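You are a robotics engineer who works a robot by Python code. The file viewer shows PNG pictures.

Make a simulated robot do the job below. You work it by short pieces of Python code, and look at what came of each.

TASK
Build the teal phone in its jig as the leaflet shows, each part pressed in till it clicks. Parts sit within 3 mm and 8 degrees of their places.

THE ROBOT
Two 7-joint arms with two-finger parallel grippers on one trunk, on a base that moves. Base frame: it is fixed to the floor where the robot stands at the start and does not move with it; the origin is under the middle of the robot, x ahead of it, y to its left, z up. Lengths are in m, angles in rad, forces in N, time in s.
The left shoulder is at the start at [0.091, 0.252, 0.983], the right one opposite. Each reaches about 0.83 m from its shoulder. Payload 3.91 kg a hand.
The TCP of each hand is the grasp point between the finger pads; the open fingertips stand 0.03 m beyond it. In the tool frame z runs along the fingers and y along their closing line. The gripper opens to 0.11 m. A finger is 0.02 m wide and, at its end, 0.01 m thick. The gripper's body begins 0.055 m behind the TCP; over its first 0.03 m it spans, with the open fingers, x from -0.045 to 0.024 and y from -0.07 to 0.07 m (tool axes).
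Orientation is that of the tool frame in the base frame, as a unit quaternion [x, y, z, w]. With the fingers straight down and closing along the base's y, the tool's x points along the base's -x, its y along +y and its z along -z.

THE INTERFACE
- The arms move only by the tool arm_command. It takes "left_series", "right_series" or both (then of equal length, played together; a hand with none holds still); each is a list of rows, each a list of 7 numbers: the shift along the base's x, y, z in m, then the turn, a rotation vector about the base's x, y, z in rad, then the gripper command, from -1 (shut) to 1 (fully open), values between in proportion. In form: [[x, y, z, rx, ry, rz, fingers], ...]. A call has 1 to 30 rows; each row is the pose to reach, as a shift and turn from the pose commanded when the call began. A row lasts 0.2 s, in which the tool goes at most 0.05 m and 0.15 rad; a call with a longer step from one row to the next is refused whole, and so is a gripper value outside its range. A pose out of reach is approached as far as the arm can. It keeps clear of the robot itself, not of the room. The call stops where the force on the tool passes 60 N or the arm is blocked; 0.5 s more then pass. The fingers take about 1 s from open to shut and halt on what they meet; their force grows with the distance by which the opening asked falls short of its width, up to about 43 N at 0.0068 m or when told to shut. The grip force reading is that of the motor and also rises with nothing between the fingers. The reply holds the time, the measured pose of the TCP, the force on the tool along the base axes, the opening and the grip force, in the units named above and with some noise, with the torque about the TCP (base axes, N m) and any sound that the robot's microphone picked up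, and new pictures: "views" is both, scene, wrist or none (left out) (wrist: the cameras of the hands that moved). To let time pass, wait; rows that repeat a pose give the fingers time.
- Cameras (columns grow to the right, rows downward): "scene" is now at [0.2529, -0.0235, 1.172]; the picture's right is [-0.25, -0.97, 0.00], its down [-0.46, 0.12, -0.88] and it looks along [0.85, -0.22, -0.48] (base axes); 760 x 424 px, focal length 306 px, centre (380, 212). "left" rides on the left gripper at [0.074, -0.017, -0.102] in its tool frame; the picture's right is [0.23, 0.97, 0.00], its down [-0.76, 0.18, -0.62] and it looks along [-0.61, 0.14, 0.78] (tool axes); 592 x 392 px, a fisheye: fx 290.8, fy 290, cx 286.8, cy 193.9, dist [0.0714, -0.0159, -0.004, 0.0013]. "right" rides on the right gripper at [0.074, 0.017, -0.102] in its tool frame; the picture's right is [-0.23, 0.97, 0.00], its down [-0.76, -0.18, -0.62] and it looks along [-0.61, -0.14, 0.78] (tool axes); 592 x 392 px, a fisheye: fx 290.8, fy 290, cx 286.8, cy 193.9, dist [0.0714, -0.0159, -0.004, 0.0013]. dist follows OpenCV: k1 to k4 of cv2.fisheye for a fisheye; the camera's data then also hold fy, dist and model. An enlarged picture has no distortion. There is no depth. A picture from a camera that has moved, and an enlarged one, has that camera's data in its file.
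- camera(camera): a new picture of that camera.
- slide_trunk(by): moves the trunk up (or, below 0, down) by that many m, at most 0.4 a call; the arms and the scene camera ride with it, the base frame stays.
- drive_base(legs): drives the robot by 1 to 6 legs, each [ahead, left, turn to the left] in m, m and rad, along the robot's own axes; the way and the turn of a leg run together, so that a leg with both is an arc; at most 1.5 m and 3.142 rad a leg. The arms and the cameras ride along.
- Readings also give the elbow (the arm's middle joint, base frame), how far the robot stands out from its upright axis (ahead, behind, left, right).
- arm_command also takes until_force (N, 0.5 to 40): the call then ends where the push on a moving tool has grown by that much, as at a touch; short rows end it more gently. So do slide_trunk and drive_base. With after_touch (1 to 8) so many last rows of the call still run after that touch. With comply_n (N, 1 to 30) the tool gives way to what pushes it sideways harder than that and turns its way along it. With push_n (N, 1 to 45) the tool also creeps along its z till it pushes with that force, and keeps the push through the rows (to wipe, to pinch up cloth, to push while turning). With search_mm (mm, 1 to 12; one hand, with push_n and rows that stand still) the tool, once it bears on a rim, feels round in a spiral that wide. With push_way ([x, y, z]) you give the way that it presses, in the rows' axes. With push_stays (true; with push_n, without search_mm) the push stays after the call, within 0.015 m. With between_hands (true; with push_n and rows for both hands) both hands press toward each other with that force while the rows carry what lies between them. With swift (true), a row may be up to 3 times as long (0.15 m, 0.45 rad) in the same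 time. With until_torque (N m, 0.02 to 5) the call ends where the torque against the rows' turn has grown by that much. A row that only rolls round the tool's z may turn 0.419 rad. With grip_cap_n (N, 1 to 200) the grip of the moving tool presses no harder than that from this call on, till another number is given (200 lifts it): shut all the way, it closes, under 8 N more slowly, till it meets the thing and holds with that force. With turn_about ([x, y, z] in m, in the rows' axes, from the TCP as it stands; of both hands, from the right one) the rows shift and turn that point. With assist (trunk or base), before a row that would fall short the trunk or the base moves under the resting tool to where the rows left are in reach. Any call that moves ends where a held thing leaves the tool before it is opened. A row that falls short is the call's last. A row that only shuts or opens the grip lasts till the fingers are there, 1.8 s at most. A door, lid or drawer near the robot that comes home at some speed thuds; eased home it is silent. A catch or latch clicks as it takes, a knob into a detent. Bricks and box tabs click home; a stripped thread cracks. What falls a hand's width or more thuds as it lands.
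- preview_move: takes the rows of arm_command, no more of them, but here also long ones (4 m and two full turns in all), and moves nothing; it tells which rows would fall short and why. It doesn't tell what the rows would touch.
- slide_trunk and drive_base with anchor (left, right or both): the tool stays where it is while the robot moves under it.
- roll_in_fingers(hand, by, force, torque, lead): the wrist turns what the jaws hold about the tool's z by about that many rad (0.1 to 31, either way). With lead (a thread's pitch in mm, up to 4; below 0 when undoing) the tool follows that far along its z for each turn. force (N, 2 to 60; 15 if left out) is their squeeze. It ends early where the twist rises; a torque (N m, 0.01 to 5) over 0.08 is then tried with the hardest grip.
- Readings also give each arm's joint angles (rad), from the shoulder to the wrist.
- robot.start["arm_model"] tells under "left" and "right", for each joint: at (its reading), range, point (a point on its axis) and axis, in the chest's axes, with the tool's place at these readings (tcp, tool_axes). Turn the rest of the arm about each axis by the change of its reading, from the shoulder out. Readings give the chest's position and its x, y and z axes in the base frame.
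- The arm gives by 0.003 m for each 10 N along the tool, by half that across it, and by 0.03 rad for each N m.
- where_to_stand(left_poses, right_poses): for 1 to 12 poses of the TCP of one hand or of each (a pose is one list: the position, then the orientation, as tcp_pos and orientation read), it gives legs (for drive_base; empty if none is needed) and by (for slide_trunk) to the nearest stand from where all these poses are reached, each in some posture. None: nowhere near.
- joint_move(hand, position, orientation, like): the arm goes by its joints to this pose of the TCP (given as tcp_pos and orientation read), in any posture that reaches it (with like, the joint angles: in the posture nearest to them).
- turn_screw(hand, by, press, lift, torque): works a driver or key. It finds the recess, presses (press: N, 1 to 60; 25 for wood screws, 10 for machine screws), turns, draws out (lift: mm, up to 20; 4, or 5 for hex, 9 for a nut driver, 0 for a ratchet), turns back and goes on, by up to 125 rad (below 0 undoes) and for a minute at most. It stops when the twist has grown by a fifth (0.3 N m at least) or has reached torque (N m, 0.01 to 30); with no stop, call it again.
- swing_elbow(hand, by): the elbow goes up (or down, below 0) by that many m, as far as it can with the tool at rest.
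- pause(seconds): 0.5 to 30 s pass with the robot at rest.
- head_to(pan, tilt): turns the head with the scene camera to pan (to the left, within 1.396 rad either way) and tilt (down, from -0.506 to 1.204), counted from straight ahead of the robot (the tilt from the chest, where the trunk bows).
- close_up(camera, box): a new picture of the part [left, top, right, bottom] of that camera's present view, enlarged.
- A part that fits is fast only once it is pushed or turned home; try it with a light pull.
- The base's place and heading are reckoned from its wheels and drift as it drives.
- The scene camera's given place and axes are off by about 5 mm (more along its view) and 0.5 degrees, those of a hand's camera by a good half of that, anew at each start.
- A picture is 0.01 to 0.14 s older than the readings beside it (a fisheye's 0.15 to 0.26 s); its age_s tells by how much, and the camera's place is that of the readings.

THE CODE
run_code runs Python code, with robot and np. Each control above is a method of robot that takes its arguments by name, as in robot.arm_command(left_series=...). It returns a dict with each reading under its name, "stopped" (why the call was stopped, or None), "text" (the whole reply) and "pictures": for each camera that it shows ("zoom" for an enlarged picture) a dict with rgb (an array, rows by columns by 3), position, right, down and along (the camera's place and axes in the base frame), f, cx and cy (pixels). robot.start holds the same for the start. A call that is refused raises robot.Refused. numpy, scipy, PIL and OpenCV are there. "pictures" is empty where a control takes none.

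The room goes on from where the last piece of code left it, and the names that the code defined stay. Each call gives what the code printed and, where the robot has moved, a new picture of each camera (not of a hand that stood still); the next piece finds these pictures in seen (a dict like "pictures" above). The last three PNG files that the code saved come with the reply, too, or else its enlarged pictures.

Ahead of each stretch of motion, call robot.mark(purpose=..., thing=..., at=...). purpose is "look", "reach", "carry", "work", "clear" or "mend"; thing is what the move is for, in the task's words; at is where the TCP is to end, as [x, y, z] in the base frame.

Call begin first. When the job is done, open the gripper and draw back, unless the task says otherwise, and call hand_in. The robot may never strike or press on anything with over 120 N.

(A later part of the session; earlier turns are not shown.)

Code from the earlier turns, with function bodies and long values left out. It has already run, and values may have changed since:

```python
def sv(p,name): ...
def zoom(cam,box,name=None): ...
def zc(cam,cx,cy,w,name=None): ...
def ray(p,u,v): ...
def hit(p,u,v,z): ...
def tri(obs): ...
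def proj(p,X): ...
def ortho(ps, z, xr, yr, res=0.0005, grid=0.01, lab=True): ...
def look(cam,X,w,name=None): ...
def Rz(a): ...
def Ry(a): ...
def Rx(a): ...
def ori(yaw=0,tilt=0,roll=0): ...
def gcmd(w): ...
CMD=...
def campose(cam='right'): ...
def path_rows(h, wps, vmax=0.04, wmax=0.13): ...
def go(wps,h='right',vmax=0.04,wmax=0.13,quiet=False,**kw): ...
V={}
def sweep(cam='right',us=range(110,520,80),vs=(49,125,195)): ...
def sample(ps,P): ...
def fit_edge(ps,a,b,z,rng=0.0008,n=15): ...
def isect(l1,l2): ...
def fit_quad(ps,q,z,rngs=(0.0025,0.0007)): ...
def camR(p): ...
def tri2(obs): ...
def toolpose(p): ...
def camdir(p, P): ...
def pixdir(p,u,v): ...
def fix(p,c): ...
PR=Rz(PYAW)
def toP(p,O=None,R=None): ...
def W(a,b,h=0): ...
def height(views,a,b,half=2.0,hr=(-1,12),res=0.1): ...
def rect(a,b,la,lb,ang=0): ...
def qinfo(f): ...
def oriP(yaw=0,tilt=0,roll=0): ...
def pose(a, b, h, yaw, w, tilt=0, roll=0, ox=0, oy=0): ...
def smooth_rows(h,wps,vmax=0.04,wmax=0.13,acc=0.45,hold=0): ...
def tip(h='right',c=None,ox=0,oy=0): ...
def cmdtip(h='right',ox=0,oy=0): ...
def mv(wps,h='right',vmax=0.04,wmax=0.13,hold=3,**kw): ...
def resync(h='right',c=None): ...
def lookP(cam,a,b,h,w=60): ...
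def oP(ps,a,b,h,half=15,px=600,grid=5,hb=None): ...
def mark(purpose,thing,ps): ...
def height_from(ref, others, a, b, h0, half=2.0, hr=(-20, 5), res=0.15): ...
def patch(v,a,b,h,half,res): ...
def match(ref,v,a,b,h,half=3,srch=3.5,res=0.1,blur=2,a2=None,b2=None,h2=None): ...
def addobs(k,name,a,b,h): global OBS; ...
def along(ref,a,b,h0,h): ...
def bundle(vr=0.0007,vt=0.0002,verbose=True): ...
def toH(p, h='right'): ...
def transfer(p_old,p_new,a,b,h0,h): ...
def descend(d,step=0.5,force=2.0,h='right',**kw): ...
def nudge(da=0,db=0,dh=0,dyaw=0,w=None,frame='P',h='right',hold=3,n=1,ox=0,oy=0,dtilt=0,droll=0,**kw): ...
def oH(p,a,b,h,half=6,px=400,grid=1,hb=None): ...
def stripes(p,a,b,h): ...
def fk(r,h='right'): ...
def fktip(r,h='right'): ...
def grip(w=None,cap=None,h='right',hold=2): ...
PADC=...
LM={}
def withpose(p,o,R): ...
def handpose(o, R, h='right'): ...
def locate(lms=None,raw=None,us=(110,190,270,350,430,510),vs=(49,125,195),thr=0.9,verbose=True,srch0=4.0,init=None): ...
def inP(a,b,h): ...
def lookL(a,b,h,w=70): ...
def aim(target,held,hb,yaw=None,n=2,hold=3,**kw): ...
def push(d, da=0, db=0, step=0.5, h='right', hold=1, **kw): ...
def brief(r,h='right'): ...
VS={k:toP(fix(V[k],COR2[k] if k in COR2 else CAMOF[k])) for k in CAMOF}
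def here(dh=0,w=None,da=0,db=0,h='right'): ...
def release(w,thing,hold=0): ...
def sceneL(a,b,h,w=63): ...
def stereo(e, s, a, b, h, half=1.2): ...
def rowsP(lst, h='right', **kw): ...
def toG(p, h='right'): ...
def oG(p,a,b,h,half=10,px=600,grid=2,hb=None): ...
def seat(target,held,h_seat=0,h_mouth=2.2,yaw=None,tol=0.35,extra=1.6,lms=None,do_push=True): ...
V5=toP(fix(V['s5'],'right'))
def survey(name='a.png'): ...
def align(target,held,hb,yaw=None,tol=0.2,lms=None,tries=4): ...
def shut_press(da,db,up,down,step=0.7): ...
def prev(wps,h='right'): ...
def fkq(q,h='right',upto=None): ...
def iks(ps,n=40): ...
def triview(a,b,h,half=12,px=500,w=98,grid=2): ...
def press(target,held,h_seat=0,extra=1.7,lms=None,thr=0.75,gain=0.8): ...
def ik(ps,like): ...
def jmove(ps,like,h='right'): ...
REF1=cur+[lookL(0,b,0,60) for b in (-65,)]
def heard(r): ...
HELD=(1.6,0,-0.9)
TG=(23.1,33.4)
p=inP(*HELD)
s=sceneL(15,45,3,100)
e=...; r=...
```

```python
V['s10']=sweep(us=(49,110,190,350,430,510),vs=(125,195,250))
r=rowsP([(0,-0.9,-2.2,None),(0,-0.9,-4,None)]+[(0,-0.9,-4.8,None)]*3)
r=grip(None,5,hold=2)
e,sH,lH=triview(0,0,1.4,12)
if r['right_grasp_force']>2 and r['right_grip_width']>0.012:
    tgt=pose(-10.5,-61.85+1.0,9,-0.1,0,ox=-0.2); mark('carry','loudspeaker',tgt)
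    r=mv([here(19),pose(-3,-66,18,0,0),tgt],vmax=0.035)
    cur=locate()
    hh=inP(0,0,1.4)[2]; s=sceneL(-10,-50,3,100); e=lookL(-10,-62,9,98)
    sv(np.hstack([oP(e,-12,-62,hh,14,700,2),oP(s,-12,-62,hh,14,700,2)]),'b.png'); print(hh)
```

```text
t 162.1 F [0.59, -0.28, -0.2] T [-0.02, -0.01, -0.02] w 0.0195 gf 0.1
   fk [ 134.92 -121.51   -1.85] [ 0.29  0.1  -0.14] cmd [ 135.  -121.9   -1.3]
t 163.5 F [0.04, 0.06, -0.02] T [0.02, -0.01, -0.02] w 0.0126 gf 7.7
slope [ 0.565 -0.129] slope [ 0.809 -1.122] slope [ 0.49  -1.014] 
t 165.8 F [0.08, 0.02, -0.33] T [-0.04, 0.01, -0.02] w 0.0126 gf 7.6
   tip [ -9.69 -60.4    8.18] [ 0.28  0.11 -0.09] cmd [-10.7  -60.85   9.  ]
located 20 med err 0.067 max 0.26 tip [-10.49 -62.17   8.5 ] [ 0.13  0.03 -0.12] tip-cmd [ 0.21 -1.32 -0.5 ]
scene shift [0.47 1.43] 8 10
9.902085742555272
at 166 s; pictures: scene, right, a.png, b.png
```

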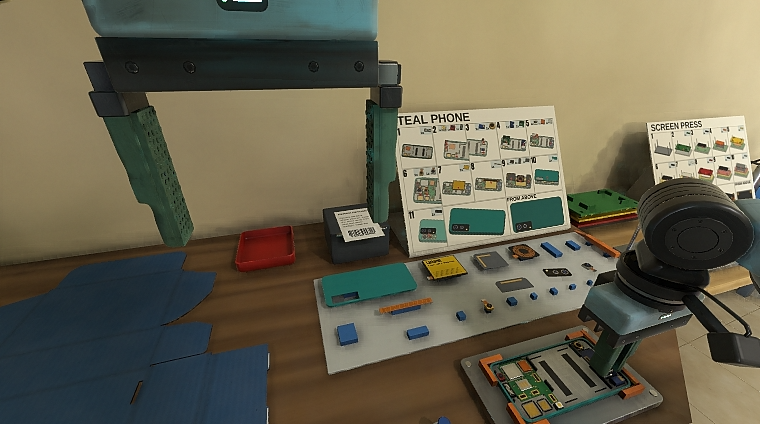

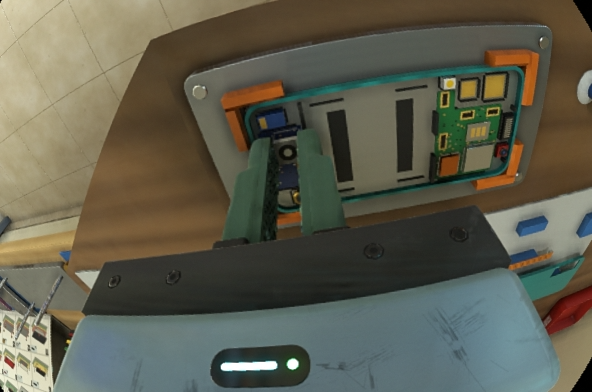

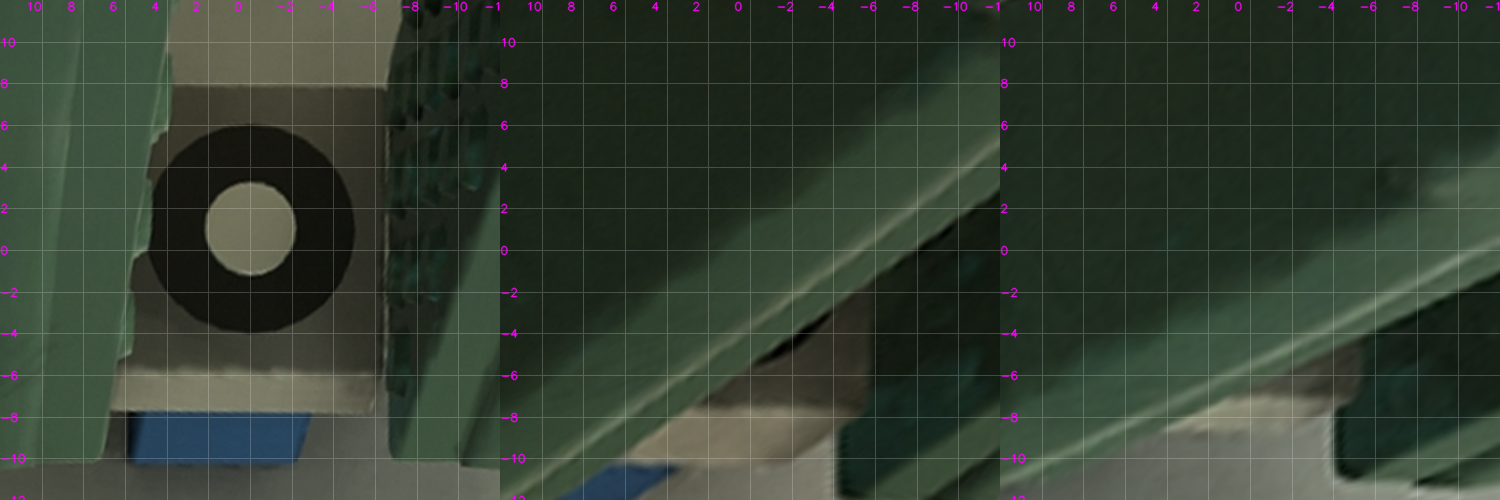

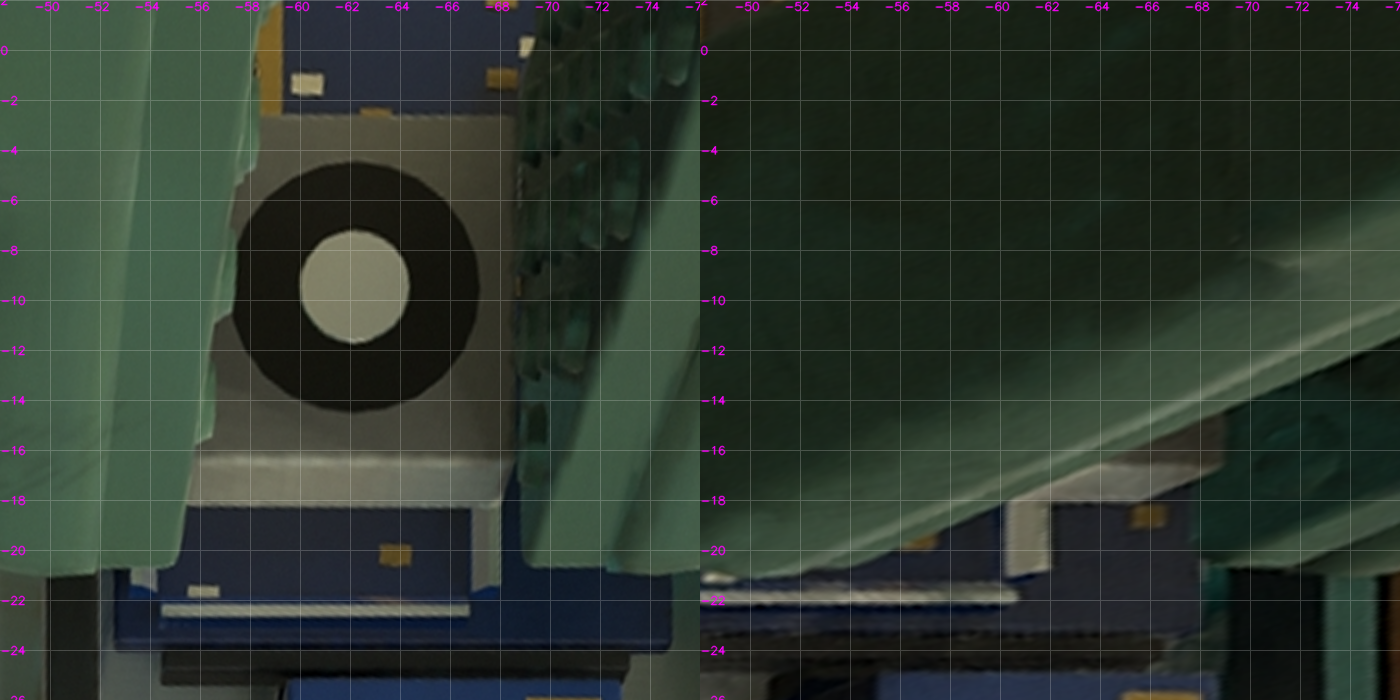

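```python
HELD=(0.85,0,-1.9); TG=(-10.5,-61.85)
def align(target,held,hb,yaw=None,tol=0.2,lms=None,tries=2,thr=0.9):
    aim(target,held,hb,yaw)
    for i in range(tries):
        locate(lms,thr=thr); p=inP(*held); print('part',p.round(2)); d=np.array(target[:2])-p[:2]
        if np.abs(d).max()<tol and p[2]-hb<0.9: return True
        if i<tries-1: aim(target,held,hb,n=1)
    return False
ok=align(TG,HELD,3.7,tol=0.55,tries=2)
if ok: grip(16.4,hold=3); locate()
s=sceneL(-10,-50,3,100); e=lookL(-10,-62,5,98)
sv(np.hstack([oP(e,-11,-62,6,12,600,2),oP(s,-11,-62,6,12,600,2)]),'b.png')
V10=toP(fix(V['s10'],'right')); V9=toP(fix(V['s9'],'right')); V7=toP(fix(V['s7'],'right'))
sv(np.hstack([oP(V5,170,-246,-9,18,500,2),oP(V10,170,-246,-9,18,500,2)]),'a.png')
sv(np.hstack([oP(V9,137,16,0,16,500,2),oP(V7,137,16,0,16,500,2),oP(VS['s2b'],137,16,0,16,500,2)]),'c.png')
for v in (V5,V10,V9,V7): print(v[0]['position'])
```

```text
step [-0.86  0.33 -2.9 ] 0
t 166.9 F [-0.41, -0.23, 0.04] T [0.01, -0.01, 0.01] w 0.0126 gf 7.9
   tip [ -9.55 -60.32   4.43] [ 0.32  0.23 -0.11] cmd [-11.56 -60.52   6.1 ]
located 19 med err 0.058 max 0.27 tip [-11.57 -61.85   5.36] [ 0.17  0.08 -0.09] tip-cmd [-0.01 -1.33 -0.74]
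part [-10.72 -61.85   3.45]
t 167.9 F [0.11, 0.19, -0.26] T [0.04, 0.0, 0.02] w 0.0166 gf 0.2
located 21 med err 0.073 max 0.26 tip [-11.7  -61.9    5.33] [-0.35  0.13 -0.08] tip-cmd [-0.14 -1.38 -0.77]
scene shift [0.45 1.31] 8 10
[ 0.0449 -0.2976  0.1256]
[ 0.0602 -0.1048  0.1392]
[ 0.0377 -0.0367  0.1269]
[ 0.1521 -0.0266  0.1293]
at 168 s; pictures: scene, right, b.png, a.png, c.png
```

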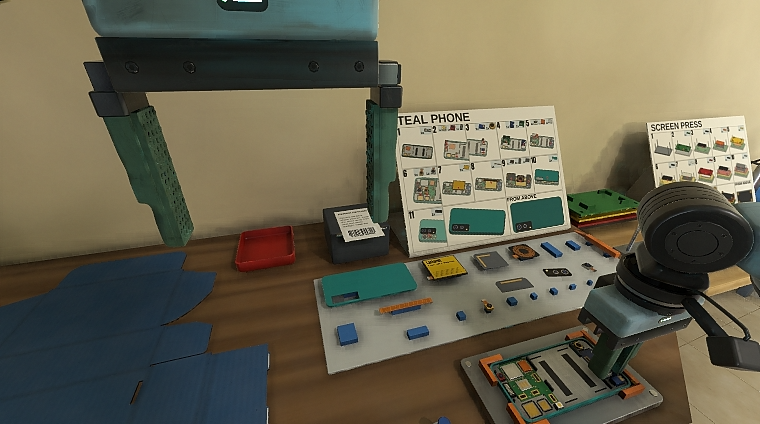

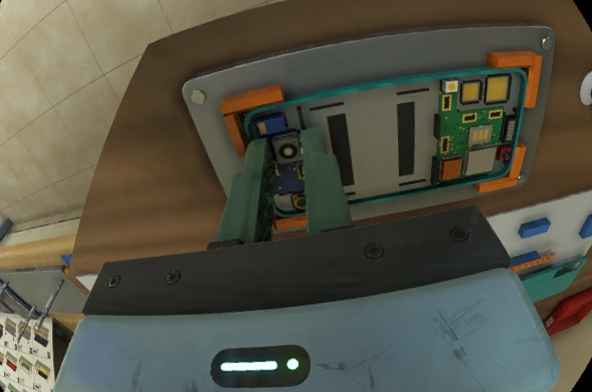

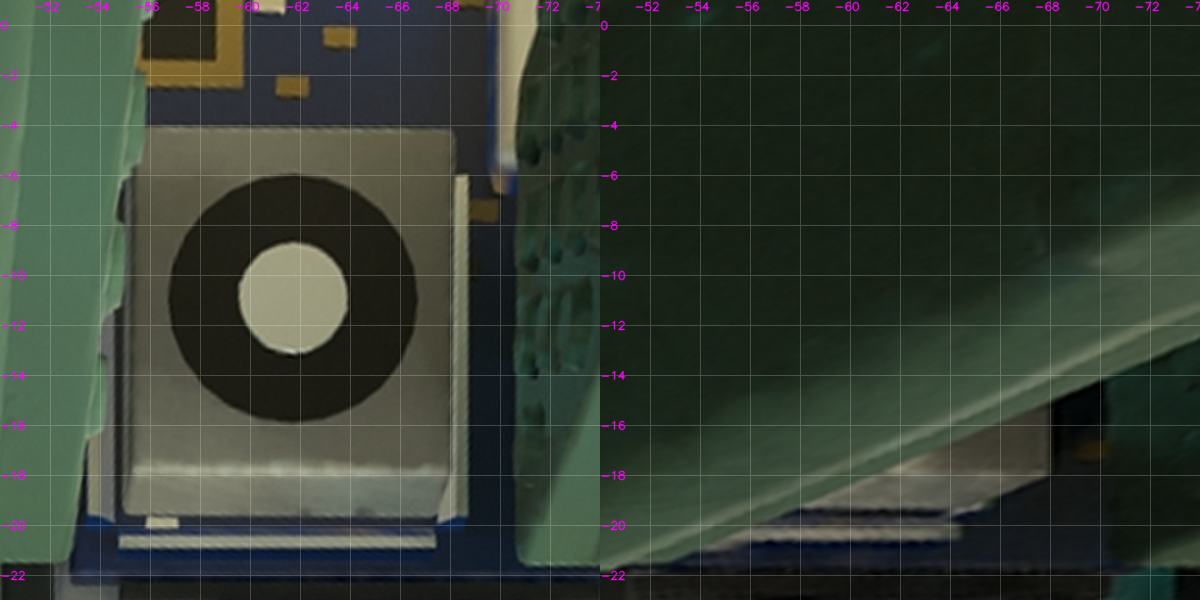

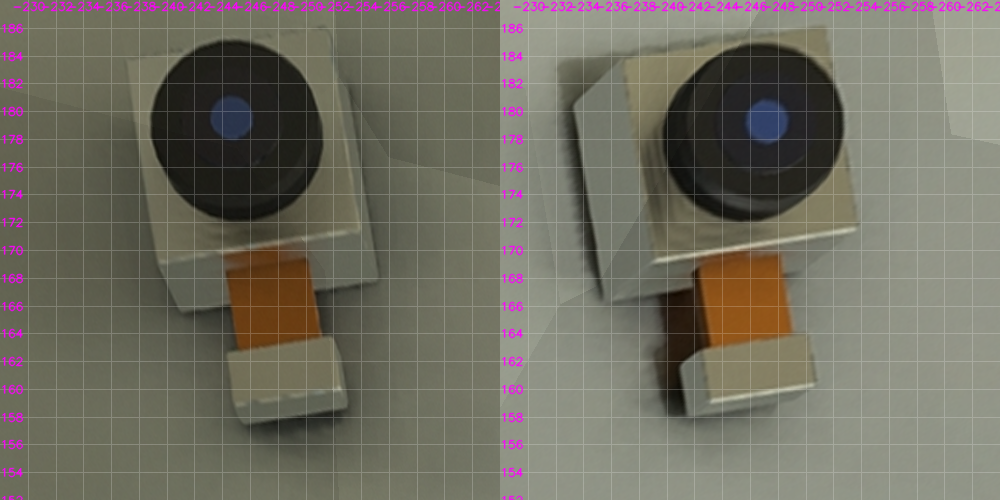

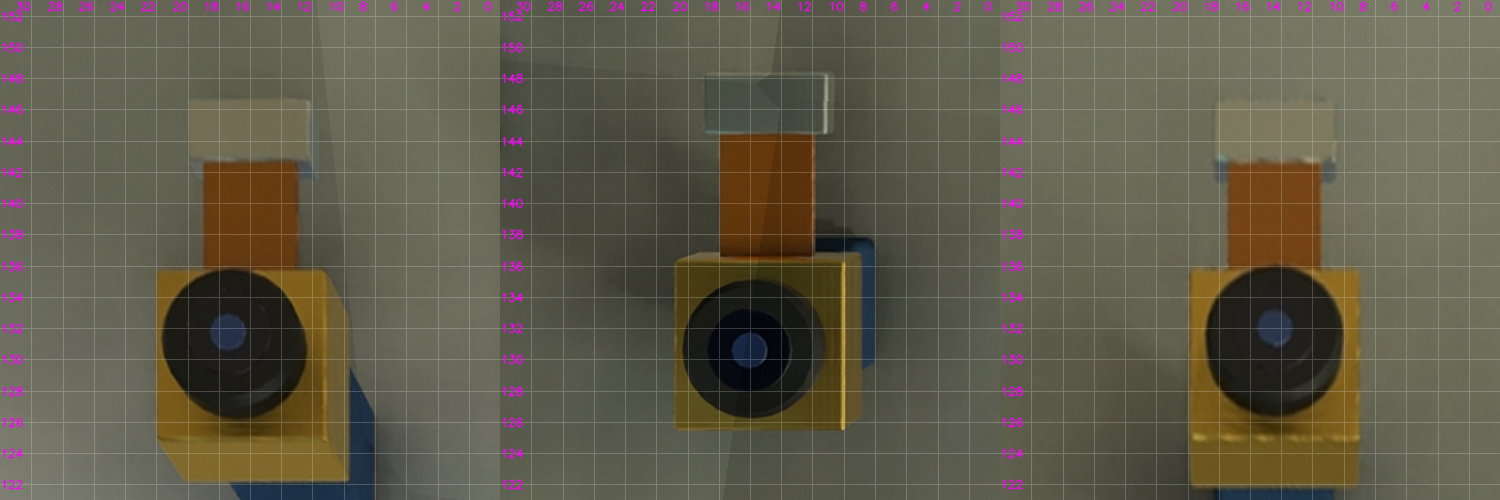

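```python
mark('work','loudspeaker',pose(-11,-64.5,4.6,0,0))
r=shut_press(0.6,-2.6,1.7,3.3)
if heard(r):
    tgt=pose(130.5,15.3,4.5,0,19,ox=7.5); mark('reach','gold camera',tgt)
    r=mv([here(16),pose(130,12,17,0,19),tgt]); print(fktip(r))
    e,sH,lH=triview(-3,-3,-4.6,16)
```

```text
t 171.6 F [-0.73, -0.92, 6.75] T [0.0, 0.02, 0.0] w 0.0003 gf 17.1
   > heard: snap
   fk [-11.64 -62.02   5.71] [-0.33  0.06 -0.17] cmd [-10.96 -63.12   2.8 ]
t 173.7 F [0.3, -0.56, -0.11] T [0.01, 0.0, -0.01] w 0.0192 gf 0.0
   tip [139.31  15.52   0.84] [ 0.22  0.03 -0.27] cmd [138.   15.3   4.5]
(array([140.81,  17.67,   0.52]), array([ 0.26, -0.07, -0.25]))
slope [ 0.52  -0.145] slope [ 0.798 -0.746] slope [ 0.483 -0.67 ]
at 174 s; pictures: scene, right, a.png
```

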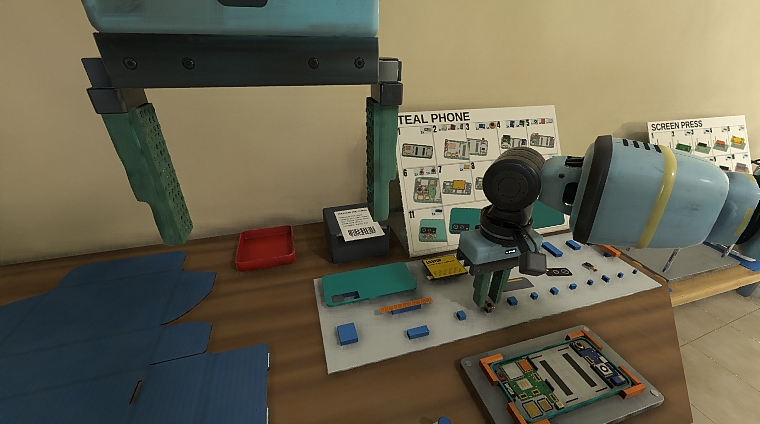

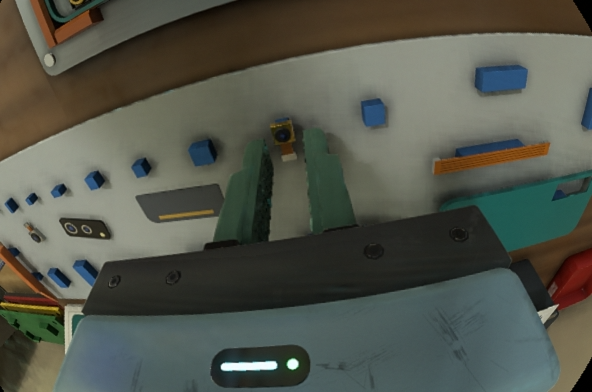

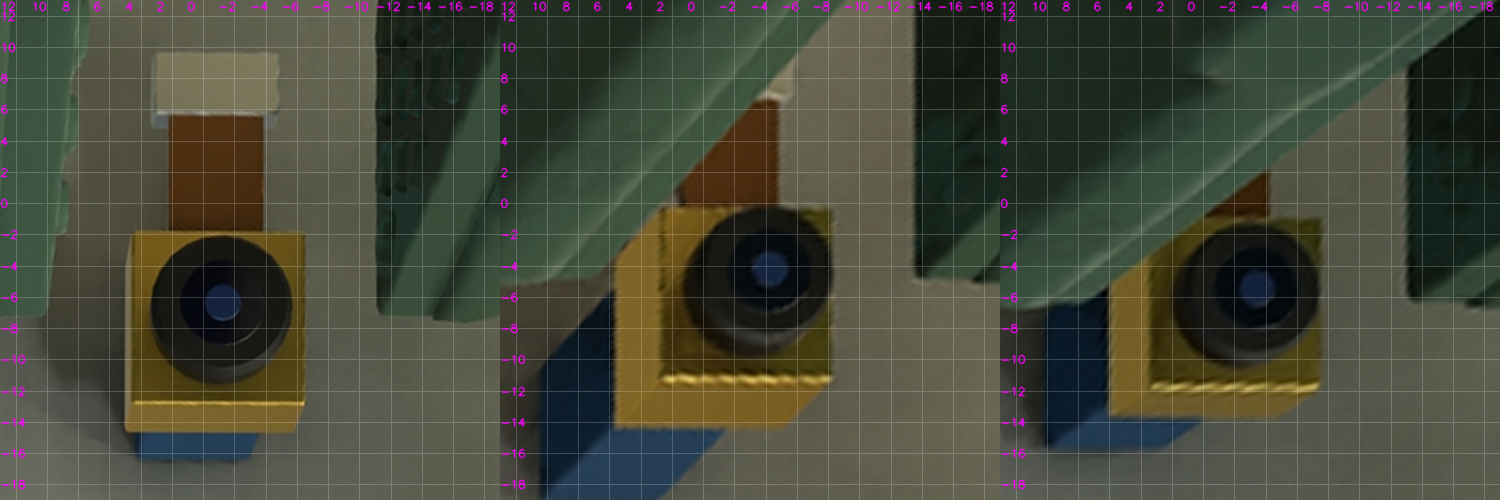

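```python
print(r['text'])
r=robot.pause(seconds=0.8); print(fktip(r),tip(),r['right_joint angles'],r['chest position'])
e,sH,lH=triview(-3,-3,-1,16)
```

```text
clock: 173.7
left_tcp_pos: [0.4311, -0.0082, 1.0989]
left_orientation: [0.0, 1.0, 0.0, 0.0]
left_contact_force: [0.4, 0.4, -0.4]
left_mean force: [0.02, -0.32, 0.1]
left_torque: [0.01, 0.03, 0.01]
left_grip_width: 0.1096
left_grasp_force: 0.0
left_joint angles: [2.695, 0.113, -1.22, 1.41, -1.115, 2.007, -1.655]
left_elbow: [0.3827, 0.2641, 1.1474]
right_tcp_pos: [0.574, -0.2893, 0.8279]
right_orientation: [-0.026, 1.0, -0.002, 0.001]
right_contact_force: [0.7, 0.5, -0.2]
right_mean force: [0.3, -0.56, -0.11]
right_torque: [0.01, 0.0, -0.01]
right_grip_width: 0.0192
right_grasp_force: 0.0
right_joint angles: [2.457, 0.834, -1.817, 1.621, 1.728, -1.503, 0.71]
right_elbow: [0.3319, -0.4794, 1.0323]
right joints allow a turn about the tool's z of: [2.269, -3.665]
trunk travel left (down, up): [-0.242, 0.272]
robot x, y, heading: [0.0019, 0.0024, -0.003]
stands out: [0.626, 0.322, 0.333, 0.553]
chest position: [0.0765, 0.0012, 0.9928]
chest axes: [[0.8019, 0.0, -0.5975], [0.0, 1.0, 0.0], [0.5975, 0.0, 0.8019]]
head pan, tilt: [-0.253, 0.496]
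(array([140.59,  16.83,   0.5 ]), array([ 0.15, -0.07, -0.22])) (array([139.12,  15.32,   0.95]), array([ 0.19,  0.02, -0.26])) [2.457, 0.836, -1.817, 1.621, 1.728, -1.503, 0.71] [0.0764, 0.0012, 0.9928]
slope [ 0.534 -0.149] slope [ 0.806 -0.753] slope [ 0.487 -0.677]
at 175 s; pictures: scene, a.png
```

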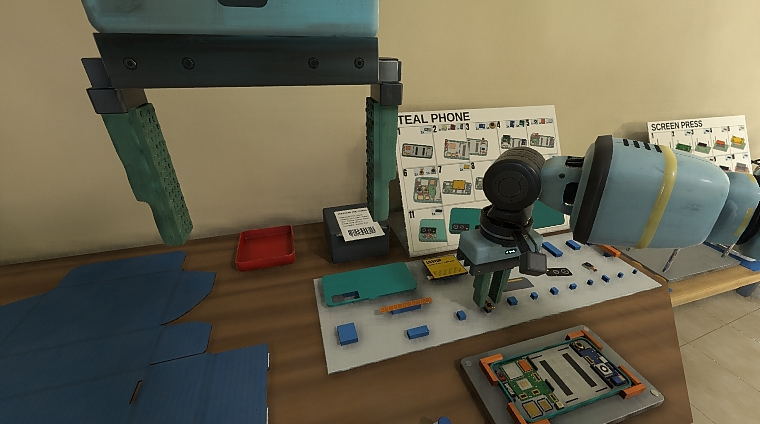

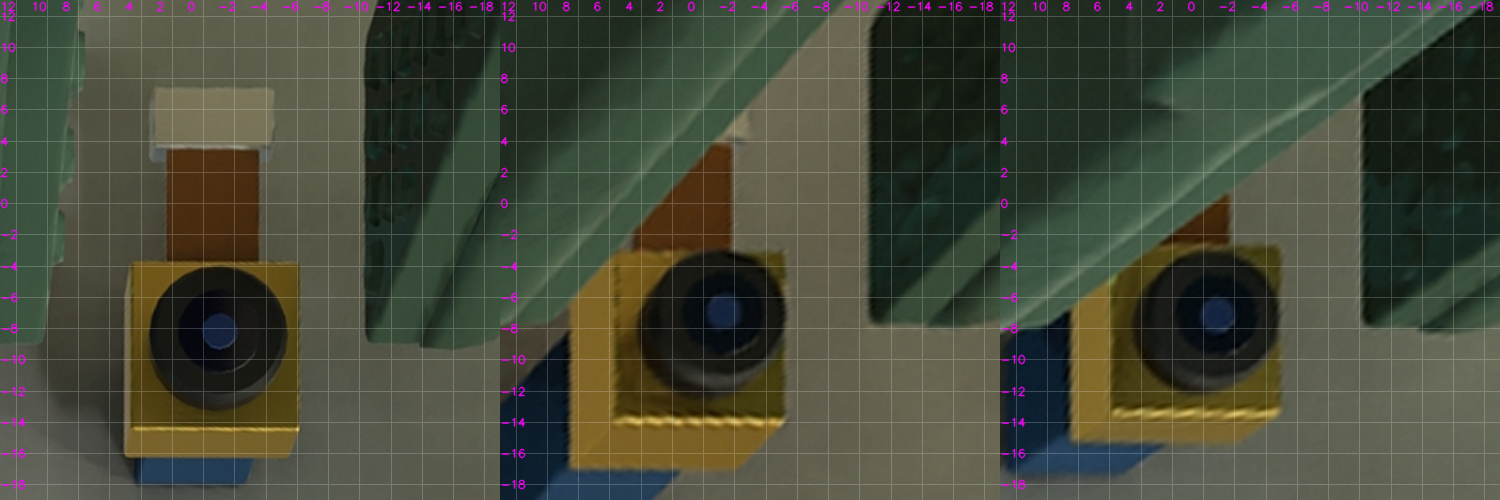

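```python
CMD['right']['p']=CMD['right']['p']+PR@np.array([1.5,0.7,-3.8])/1e3
r=rowsP([(-1.5,-0.8,-1,None)]+[(-1.5,-0.8,-2.5,None)]*4); print(r['chest position'])
e,sH,lH=triview(-3,-3,1.6,16)
```

```text
t 175.6 F [-0.22, 0.21, -0.15] T [0.01, 0.05, 0.0] w 0.0192 gf 0.0
   fk [137.98  15.97  -0.29] [ 0.11 -0.18 -0.24] cmd [138.   15.2  -1.8]
[0.0764, 0.0012, 0.9928]
slope [ 0.544 -0.152] slope [ 0.803 -0.759] slope [ 0.483 -0.681]
at 176 s; pictures: scene, a.png
```

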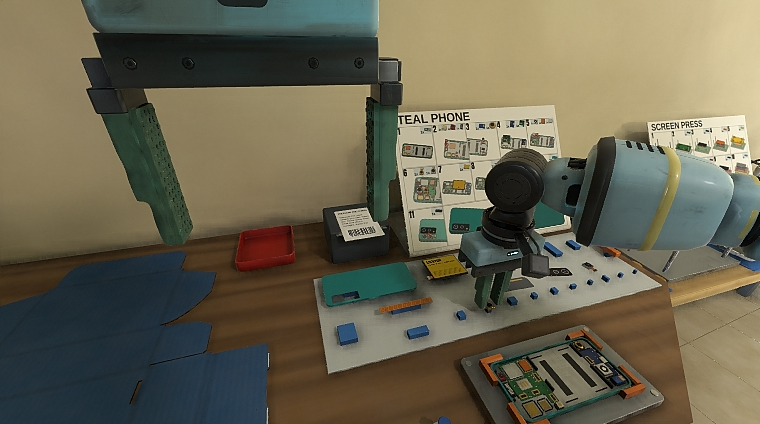

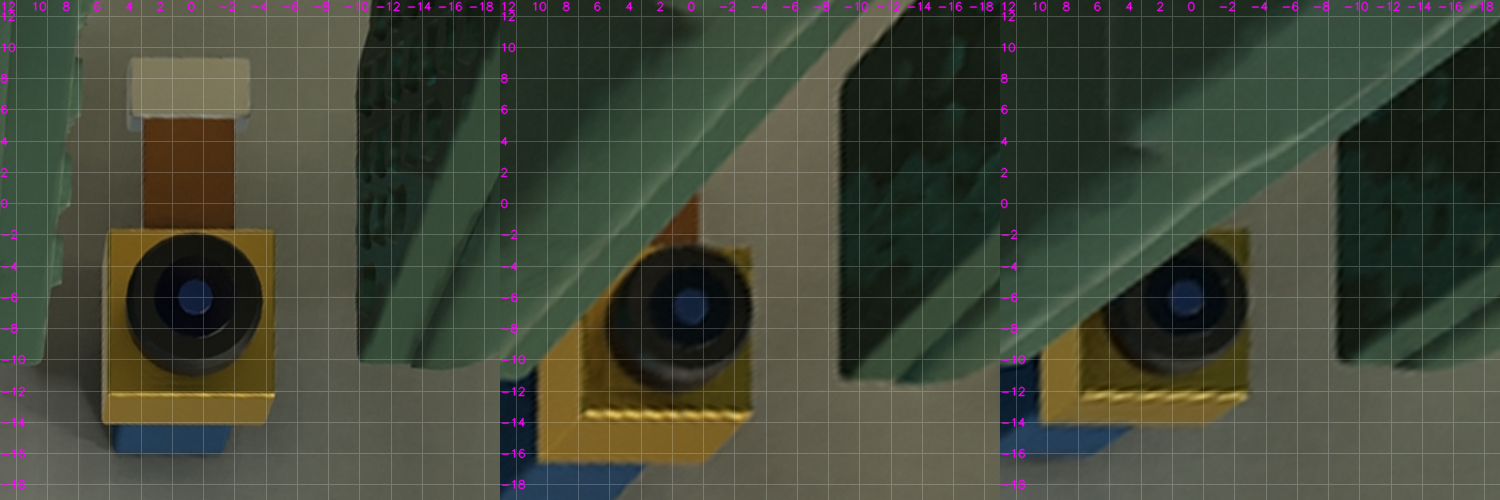

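```python
r=rowsP([(1.0,0.4,-1.8,None)]*4); print(r['chest position'])
e,sH,lH=triview(-5,-3,1.6,10)
```

```text
t 176.5 F [0.1, 0.2, 0.31] T [0.01, 0.01, 0.01] w 0.0192 gf 0.1
   fk [138.62  16.56  -2.52] [ 0.29 -0.13 -0.14] cmd [139.   15.6  -3.6]
[0.0764, 0.0012, 0.9928]
slope [ 0.529 -0.152] slope [ 0.796 -0.756] slope [ 0.478 -0.68 ]
at 177 s; pictures: scene, a.png
```

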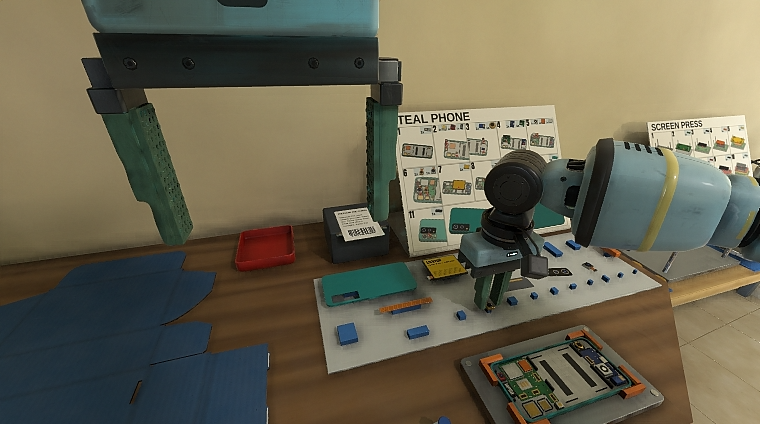

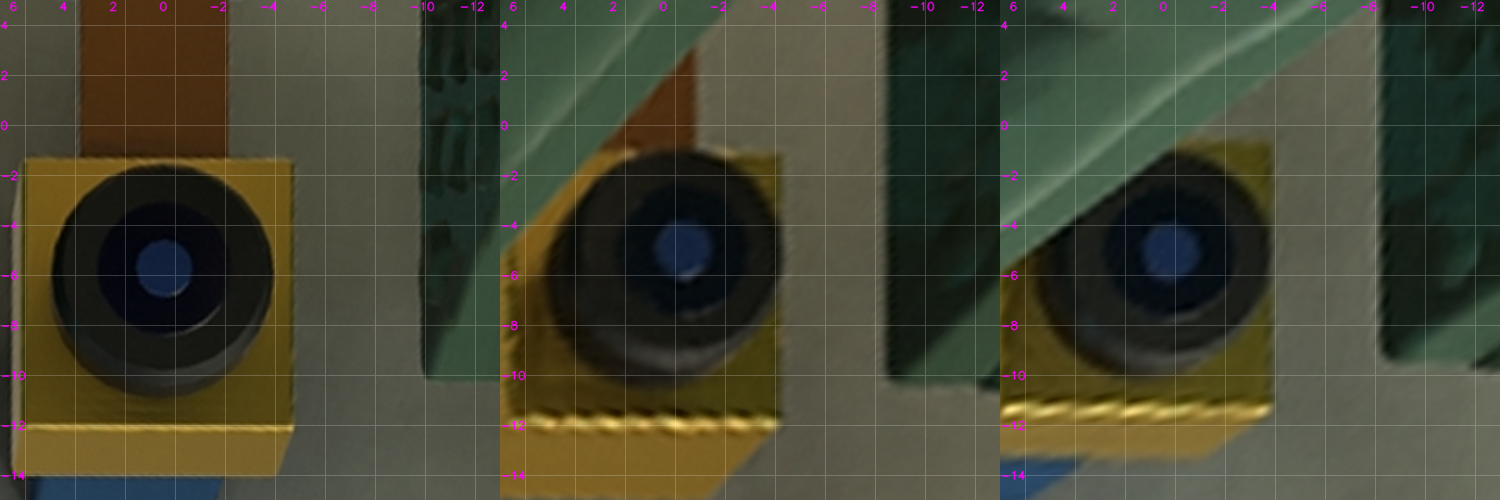

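```python
r=rowsP([(1.1,0.5,0,None)]*2+[(1.1,0.5,0,0)]*7,grip_cap_n=6)
e,sH,lH=triview(-5,-3,1.9,10)
if r['right_grasp_force']>2 and r['right_grip_width']>0.010:
    tgt=pose(-24.7,43.35+1.4,11,-0.1,0,ox=7.8); mark('carry','gold camera',tgt)
    r=mv([here(22),pose(-17,41,20,0,0,ox=7.8),tgt],vmax=0.035); print(r['chest position'])
    cur=locate()
    hh=inP(0,0,1.9)[2]; s=sceneL(-18,48,3,100); e=lookL(-20,43,9,98)
    sv(np.hstack([oP(e,-20,43,hh,15,700,2),oP(s,-20,43,hh,15,700,2)]),'b.png'); print(hh)
```

```text
t 179.1 F [-0.08, -0.06, -0.01] T [-0.01, 0.04, 0.03] w 0.0104 gf 7.2
   fk [139.71  16.74  -3.09] [ 0.28  0.01 -0.25] cmd [140.1  16.1  -3.6]
slope [ 0.53  -0.152] slope [ 0.798 -0.752] slope [ 0.48  -0.676] 
t 181.4 F [0.02, 0.19, -0.11] T [-0.01, -0.02, 0.01] w 0.0104 gf 6.2
   tip [-18.64  43.16  14.75] [ 0.26 -0.15 -0.21] cmd [-16.9   44.74  11.  ]
[0.075, 0.0006, 0.9964]
located 20 med err 0.056 max 0.35 tip [-19.32  41.49  13.88] [ 0.25 -0.02 -0.13] tip-cmd [-2.42 -3.25  2.88]
scene shift [0.62 1.5 ] 4 5
15.780577871312246
at 181 s; pictures: scene, right, a.png, b.png
```

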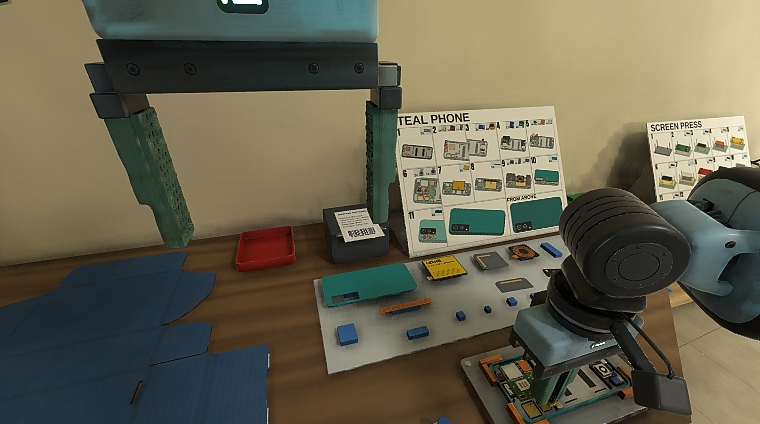

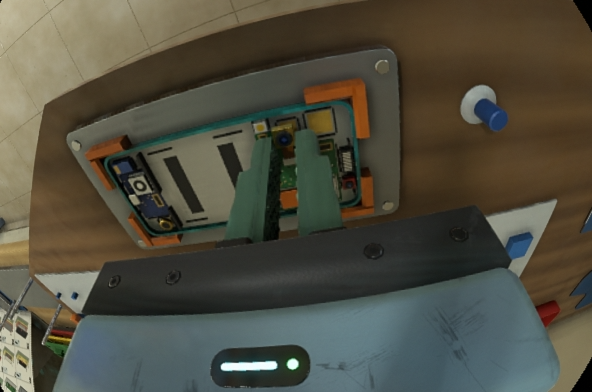

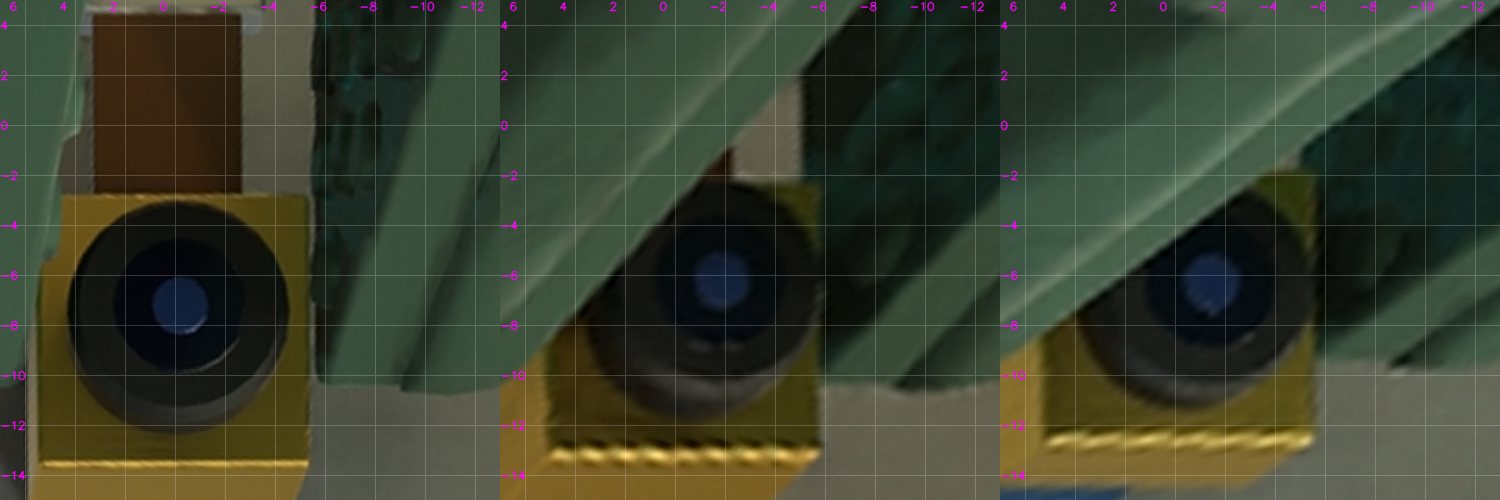

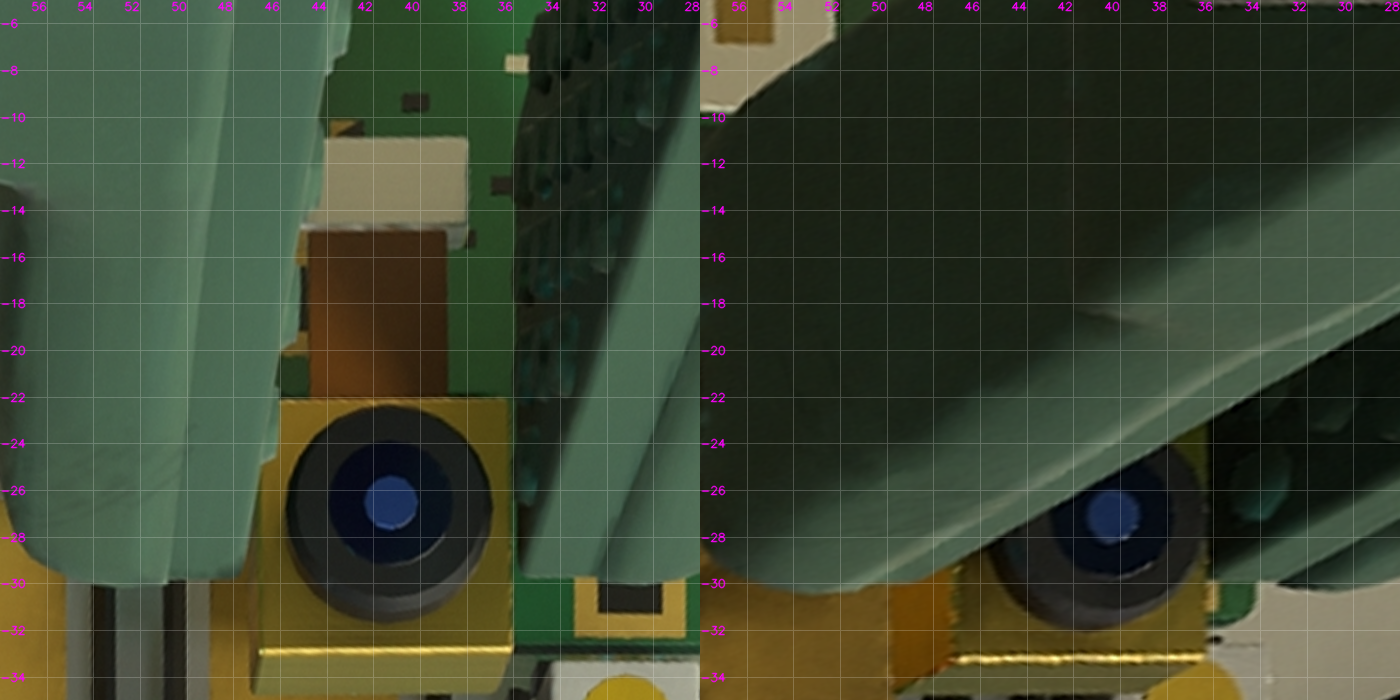

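```python
CMD['right']['p']=CMD['right']['p']-PR@np.array([1.5,0.7,-3.8])/1e3
HELD=(-8.25,0.03,-2.1); TG=PADC['wcam']
for i in range(4): LM.pop('wcam%d'%i)
mark('work','gold camera',pose(-24.7,43.35,2.1,0,0,ox=8.25))
if align(TG,HELD,3.2,tol=0.7):
    r=press(TG,HELD,thr=0.9)
hh=inP(0,0,1.9)[2]; s=sceneL(-18,48,3,100); e=lookL(-20,43,4,98)
sv(np.hstack([oP(e,-20,43,hh,15,600,2),oP(s,-20,43,hh,15,600,2)]),'b.png'); print(hh)
```

```text
step [ 2.87  1.87 -8.58] 0
t 182.5 F [0.04, -0.19, -0.27] T [-0.02, 0.0, 0.0] w 0.0104 gf 6.6
   tip [-16.96  45.51   5.24] [ 0.17  0.03 -0.27] cmd [-15.53  45.91   6.22]
located 20 med err 0.065 max 0.41 tip [-16.63  44.12   5.14] [ 0.28  0.02 -0.23] tip-cmd [-1.1  -1.79 -1.08]
part [-24.88  44.1    3.04]
step [ 0.18 -0.75  0.16] 0
t 183.4 F [-0.43, -0.35, -0.24] T [0.0, 0.02, -0.03] w 0.0104 gf 7.1
   tip [-15.73  44.81   6.29] [ 0.27 -0.04 -0.17] cmd [-15.35  45.15   6.38]
located 19 med err 0.05 max 0.39 tip [-15.93  43.76   5.1 ] [ 0.32  0.01 -0.23] tip-cmd [-0.58 -1.39 -1.28]
part [-24.18  43.73   3.  ]
t 185.7 F [-0.68, -1.15, 1.93] T [0.02, 0.04, 0.03] w 0.0104 gf 7.1
   > heard: snap
   fk [-15.9   45.7    2.89] [ 0.19 -0.04 -0.22] cmd [-15.76  44.85   1.68]
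located 17 med err 0.05 max 0.39 tip [-16.44  43.43   2.36] [ 0.33  0.04 -0.21] tip-cmd [-0.68 -1.42  0.68]
part [-24.69  43.41   0.27]
scene shift [0.74 1.48] 5 5
4.259807720351797
at 186 s; pictures: scene, right, b.png
```

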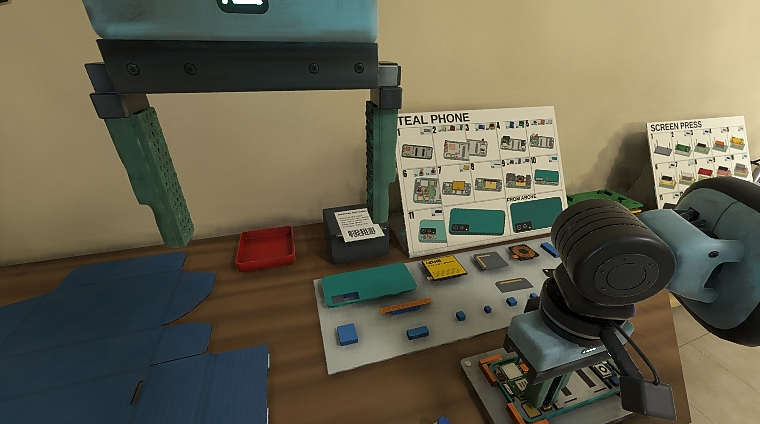

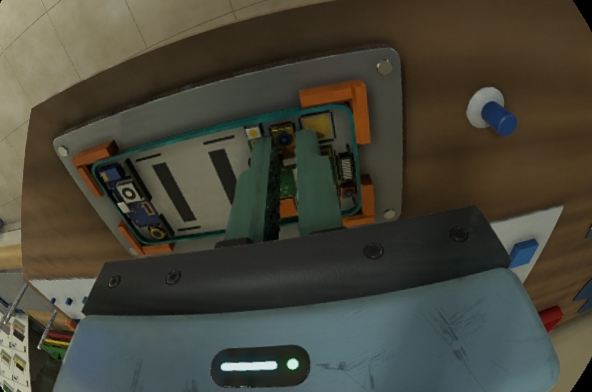

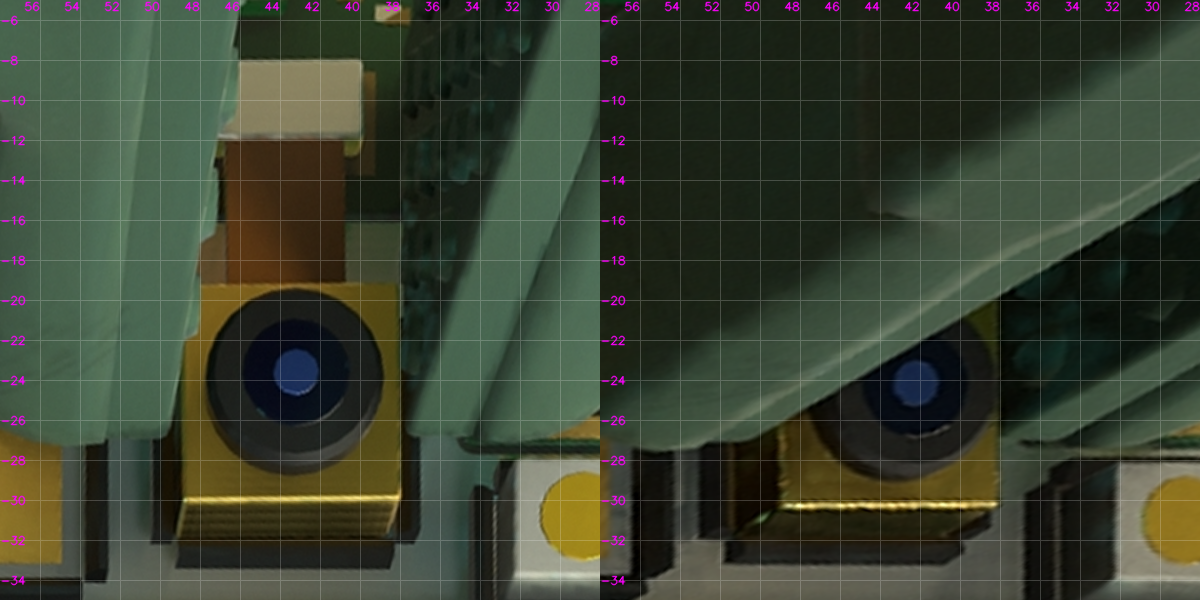

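```python
release(14.5,'gold camera')
tgt=pose(176.7,-245.6,-2.5,8.3,23); mark('reach','large camera',tgt)
print(prev([here(20),pose(168,-236,20,8.3,23),tgt]))
r=mv([here(20),pose(168,-236,20,8.3,23),tgt]); print(fktip(r),r['chest position'],r['right_joint angles'])
e,sH,lH=triview(-3,-3,-6.5,18)
print(prev([here(22),pose(-17,55,24,175,0),pose(-24.7,61.2,6,180,0)]))
```

```text
t 186.4 F [-0.32, -0.14, 0.73] T [0.04, -0.02, 0.02] w 0.0147 gf 0.1
every row is in reach
t 189.7 F [-0.19, -0.36, 0.14] T [-0.02, 0.0, 0.01] w 0.0235 gf 0.0
   tip [ 175.72 -246.48   -3.46] [ 8.51  0.14 -0.06] cmd [ 176.7 -245.6   -2.5]
(array([ 175.06, -247.55,   -3.22]), array([ 8.47,  0.12, -0.17])) [0.0758, -0.0007, 0.9949] [2.375, 0.906, -1.812, 0.838, 1.717, -1.557, -0.276]
slope [ 0.513 -0.143] slope [ 0.668 -1.536] slope [ 0.373 -1.359] 
every row is in reach
at 190 s; pictures: scene, right, a.png
```

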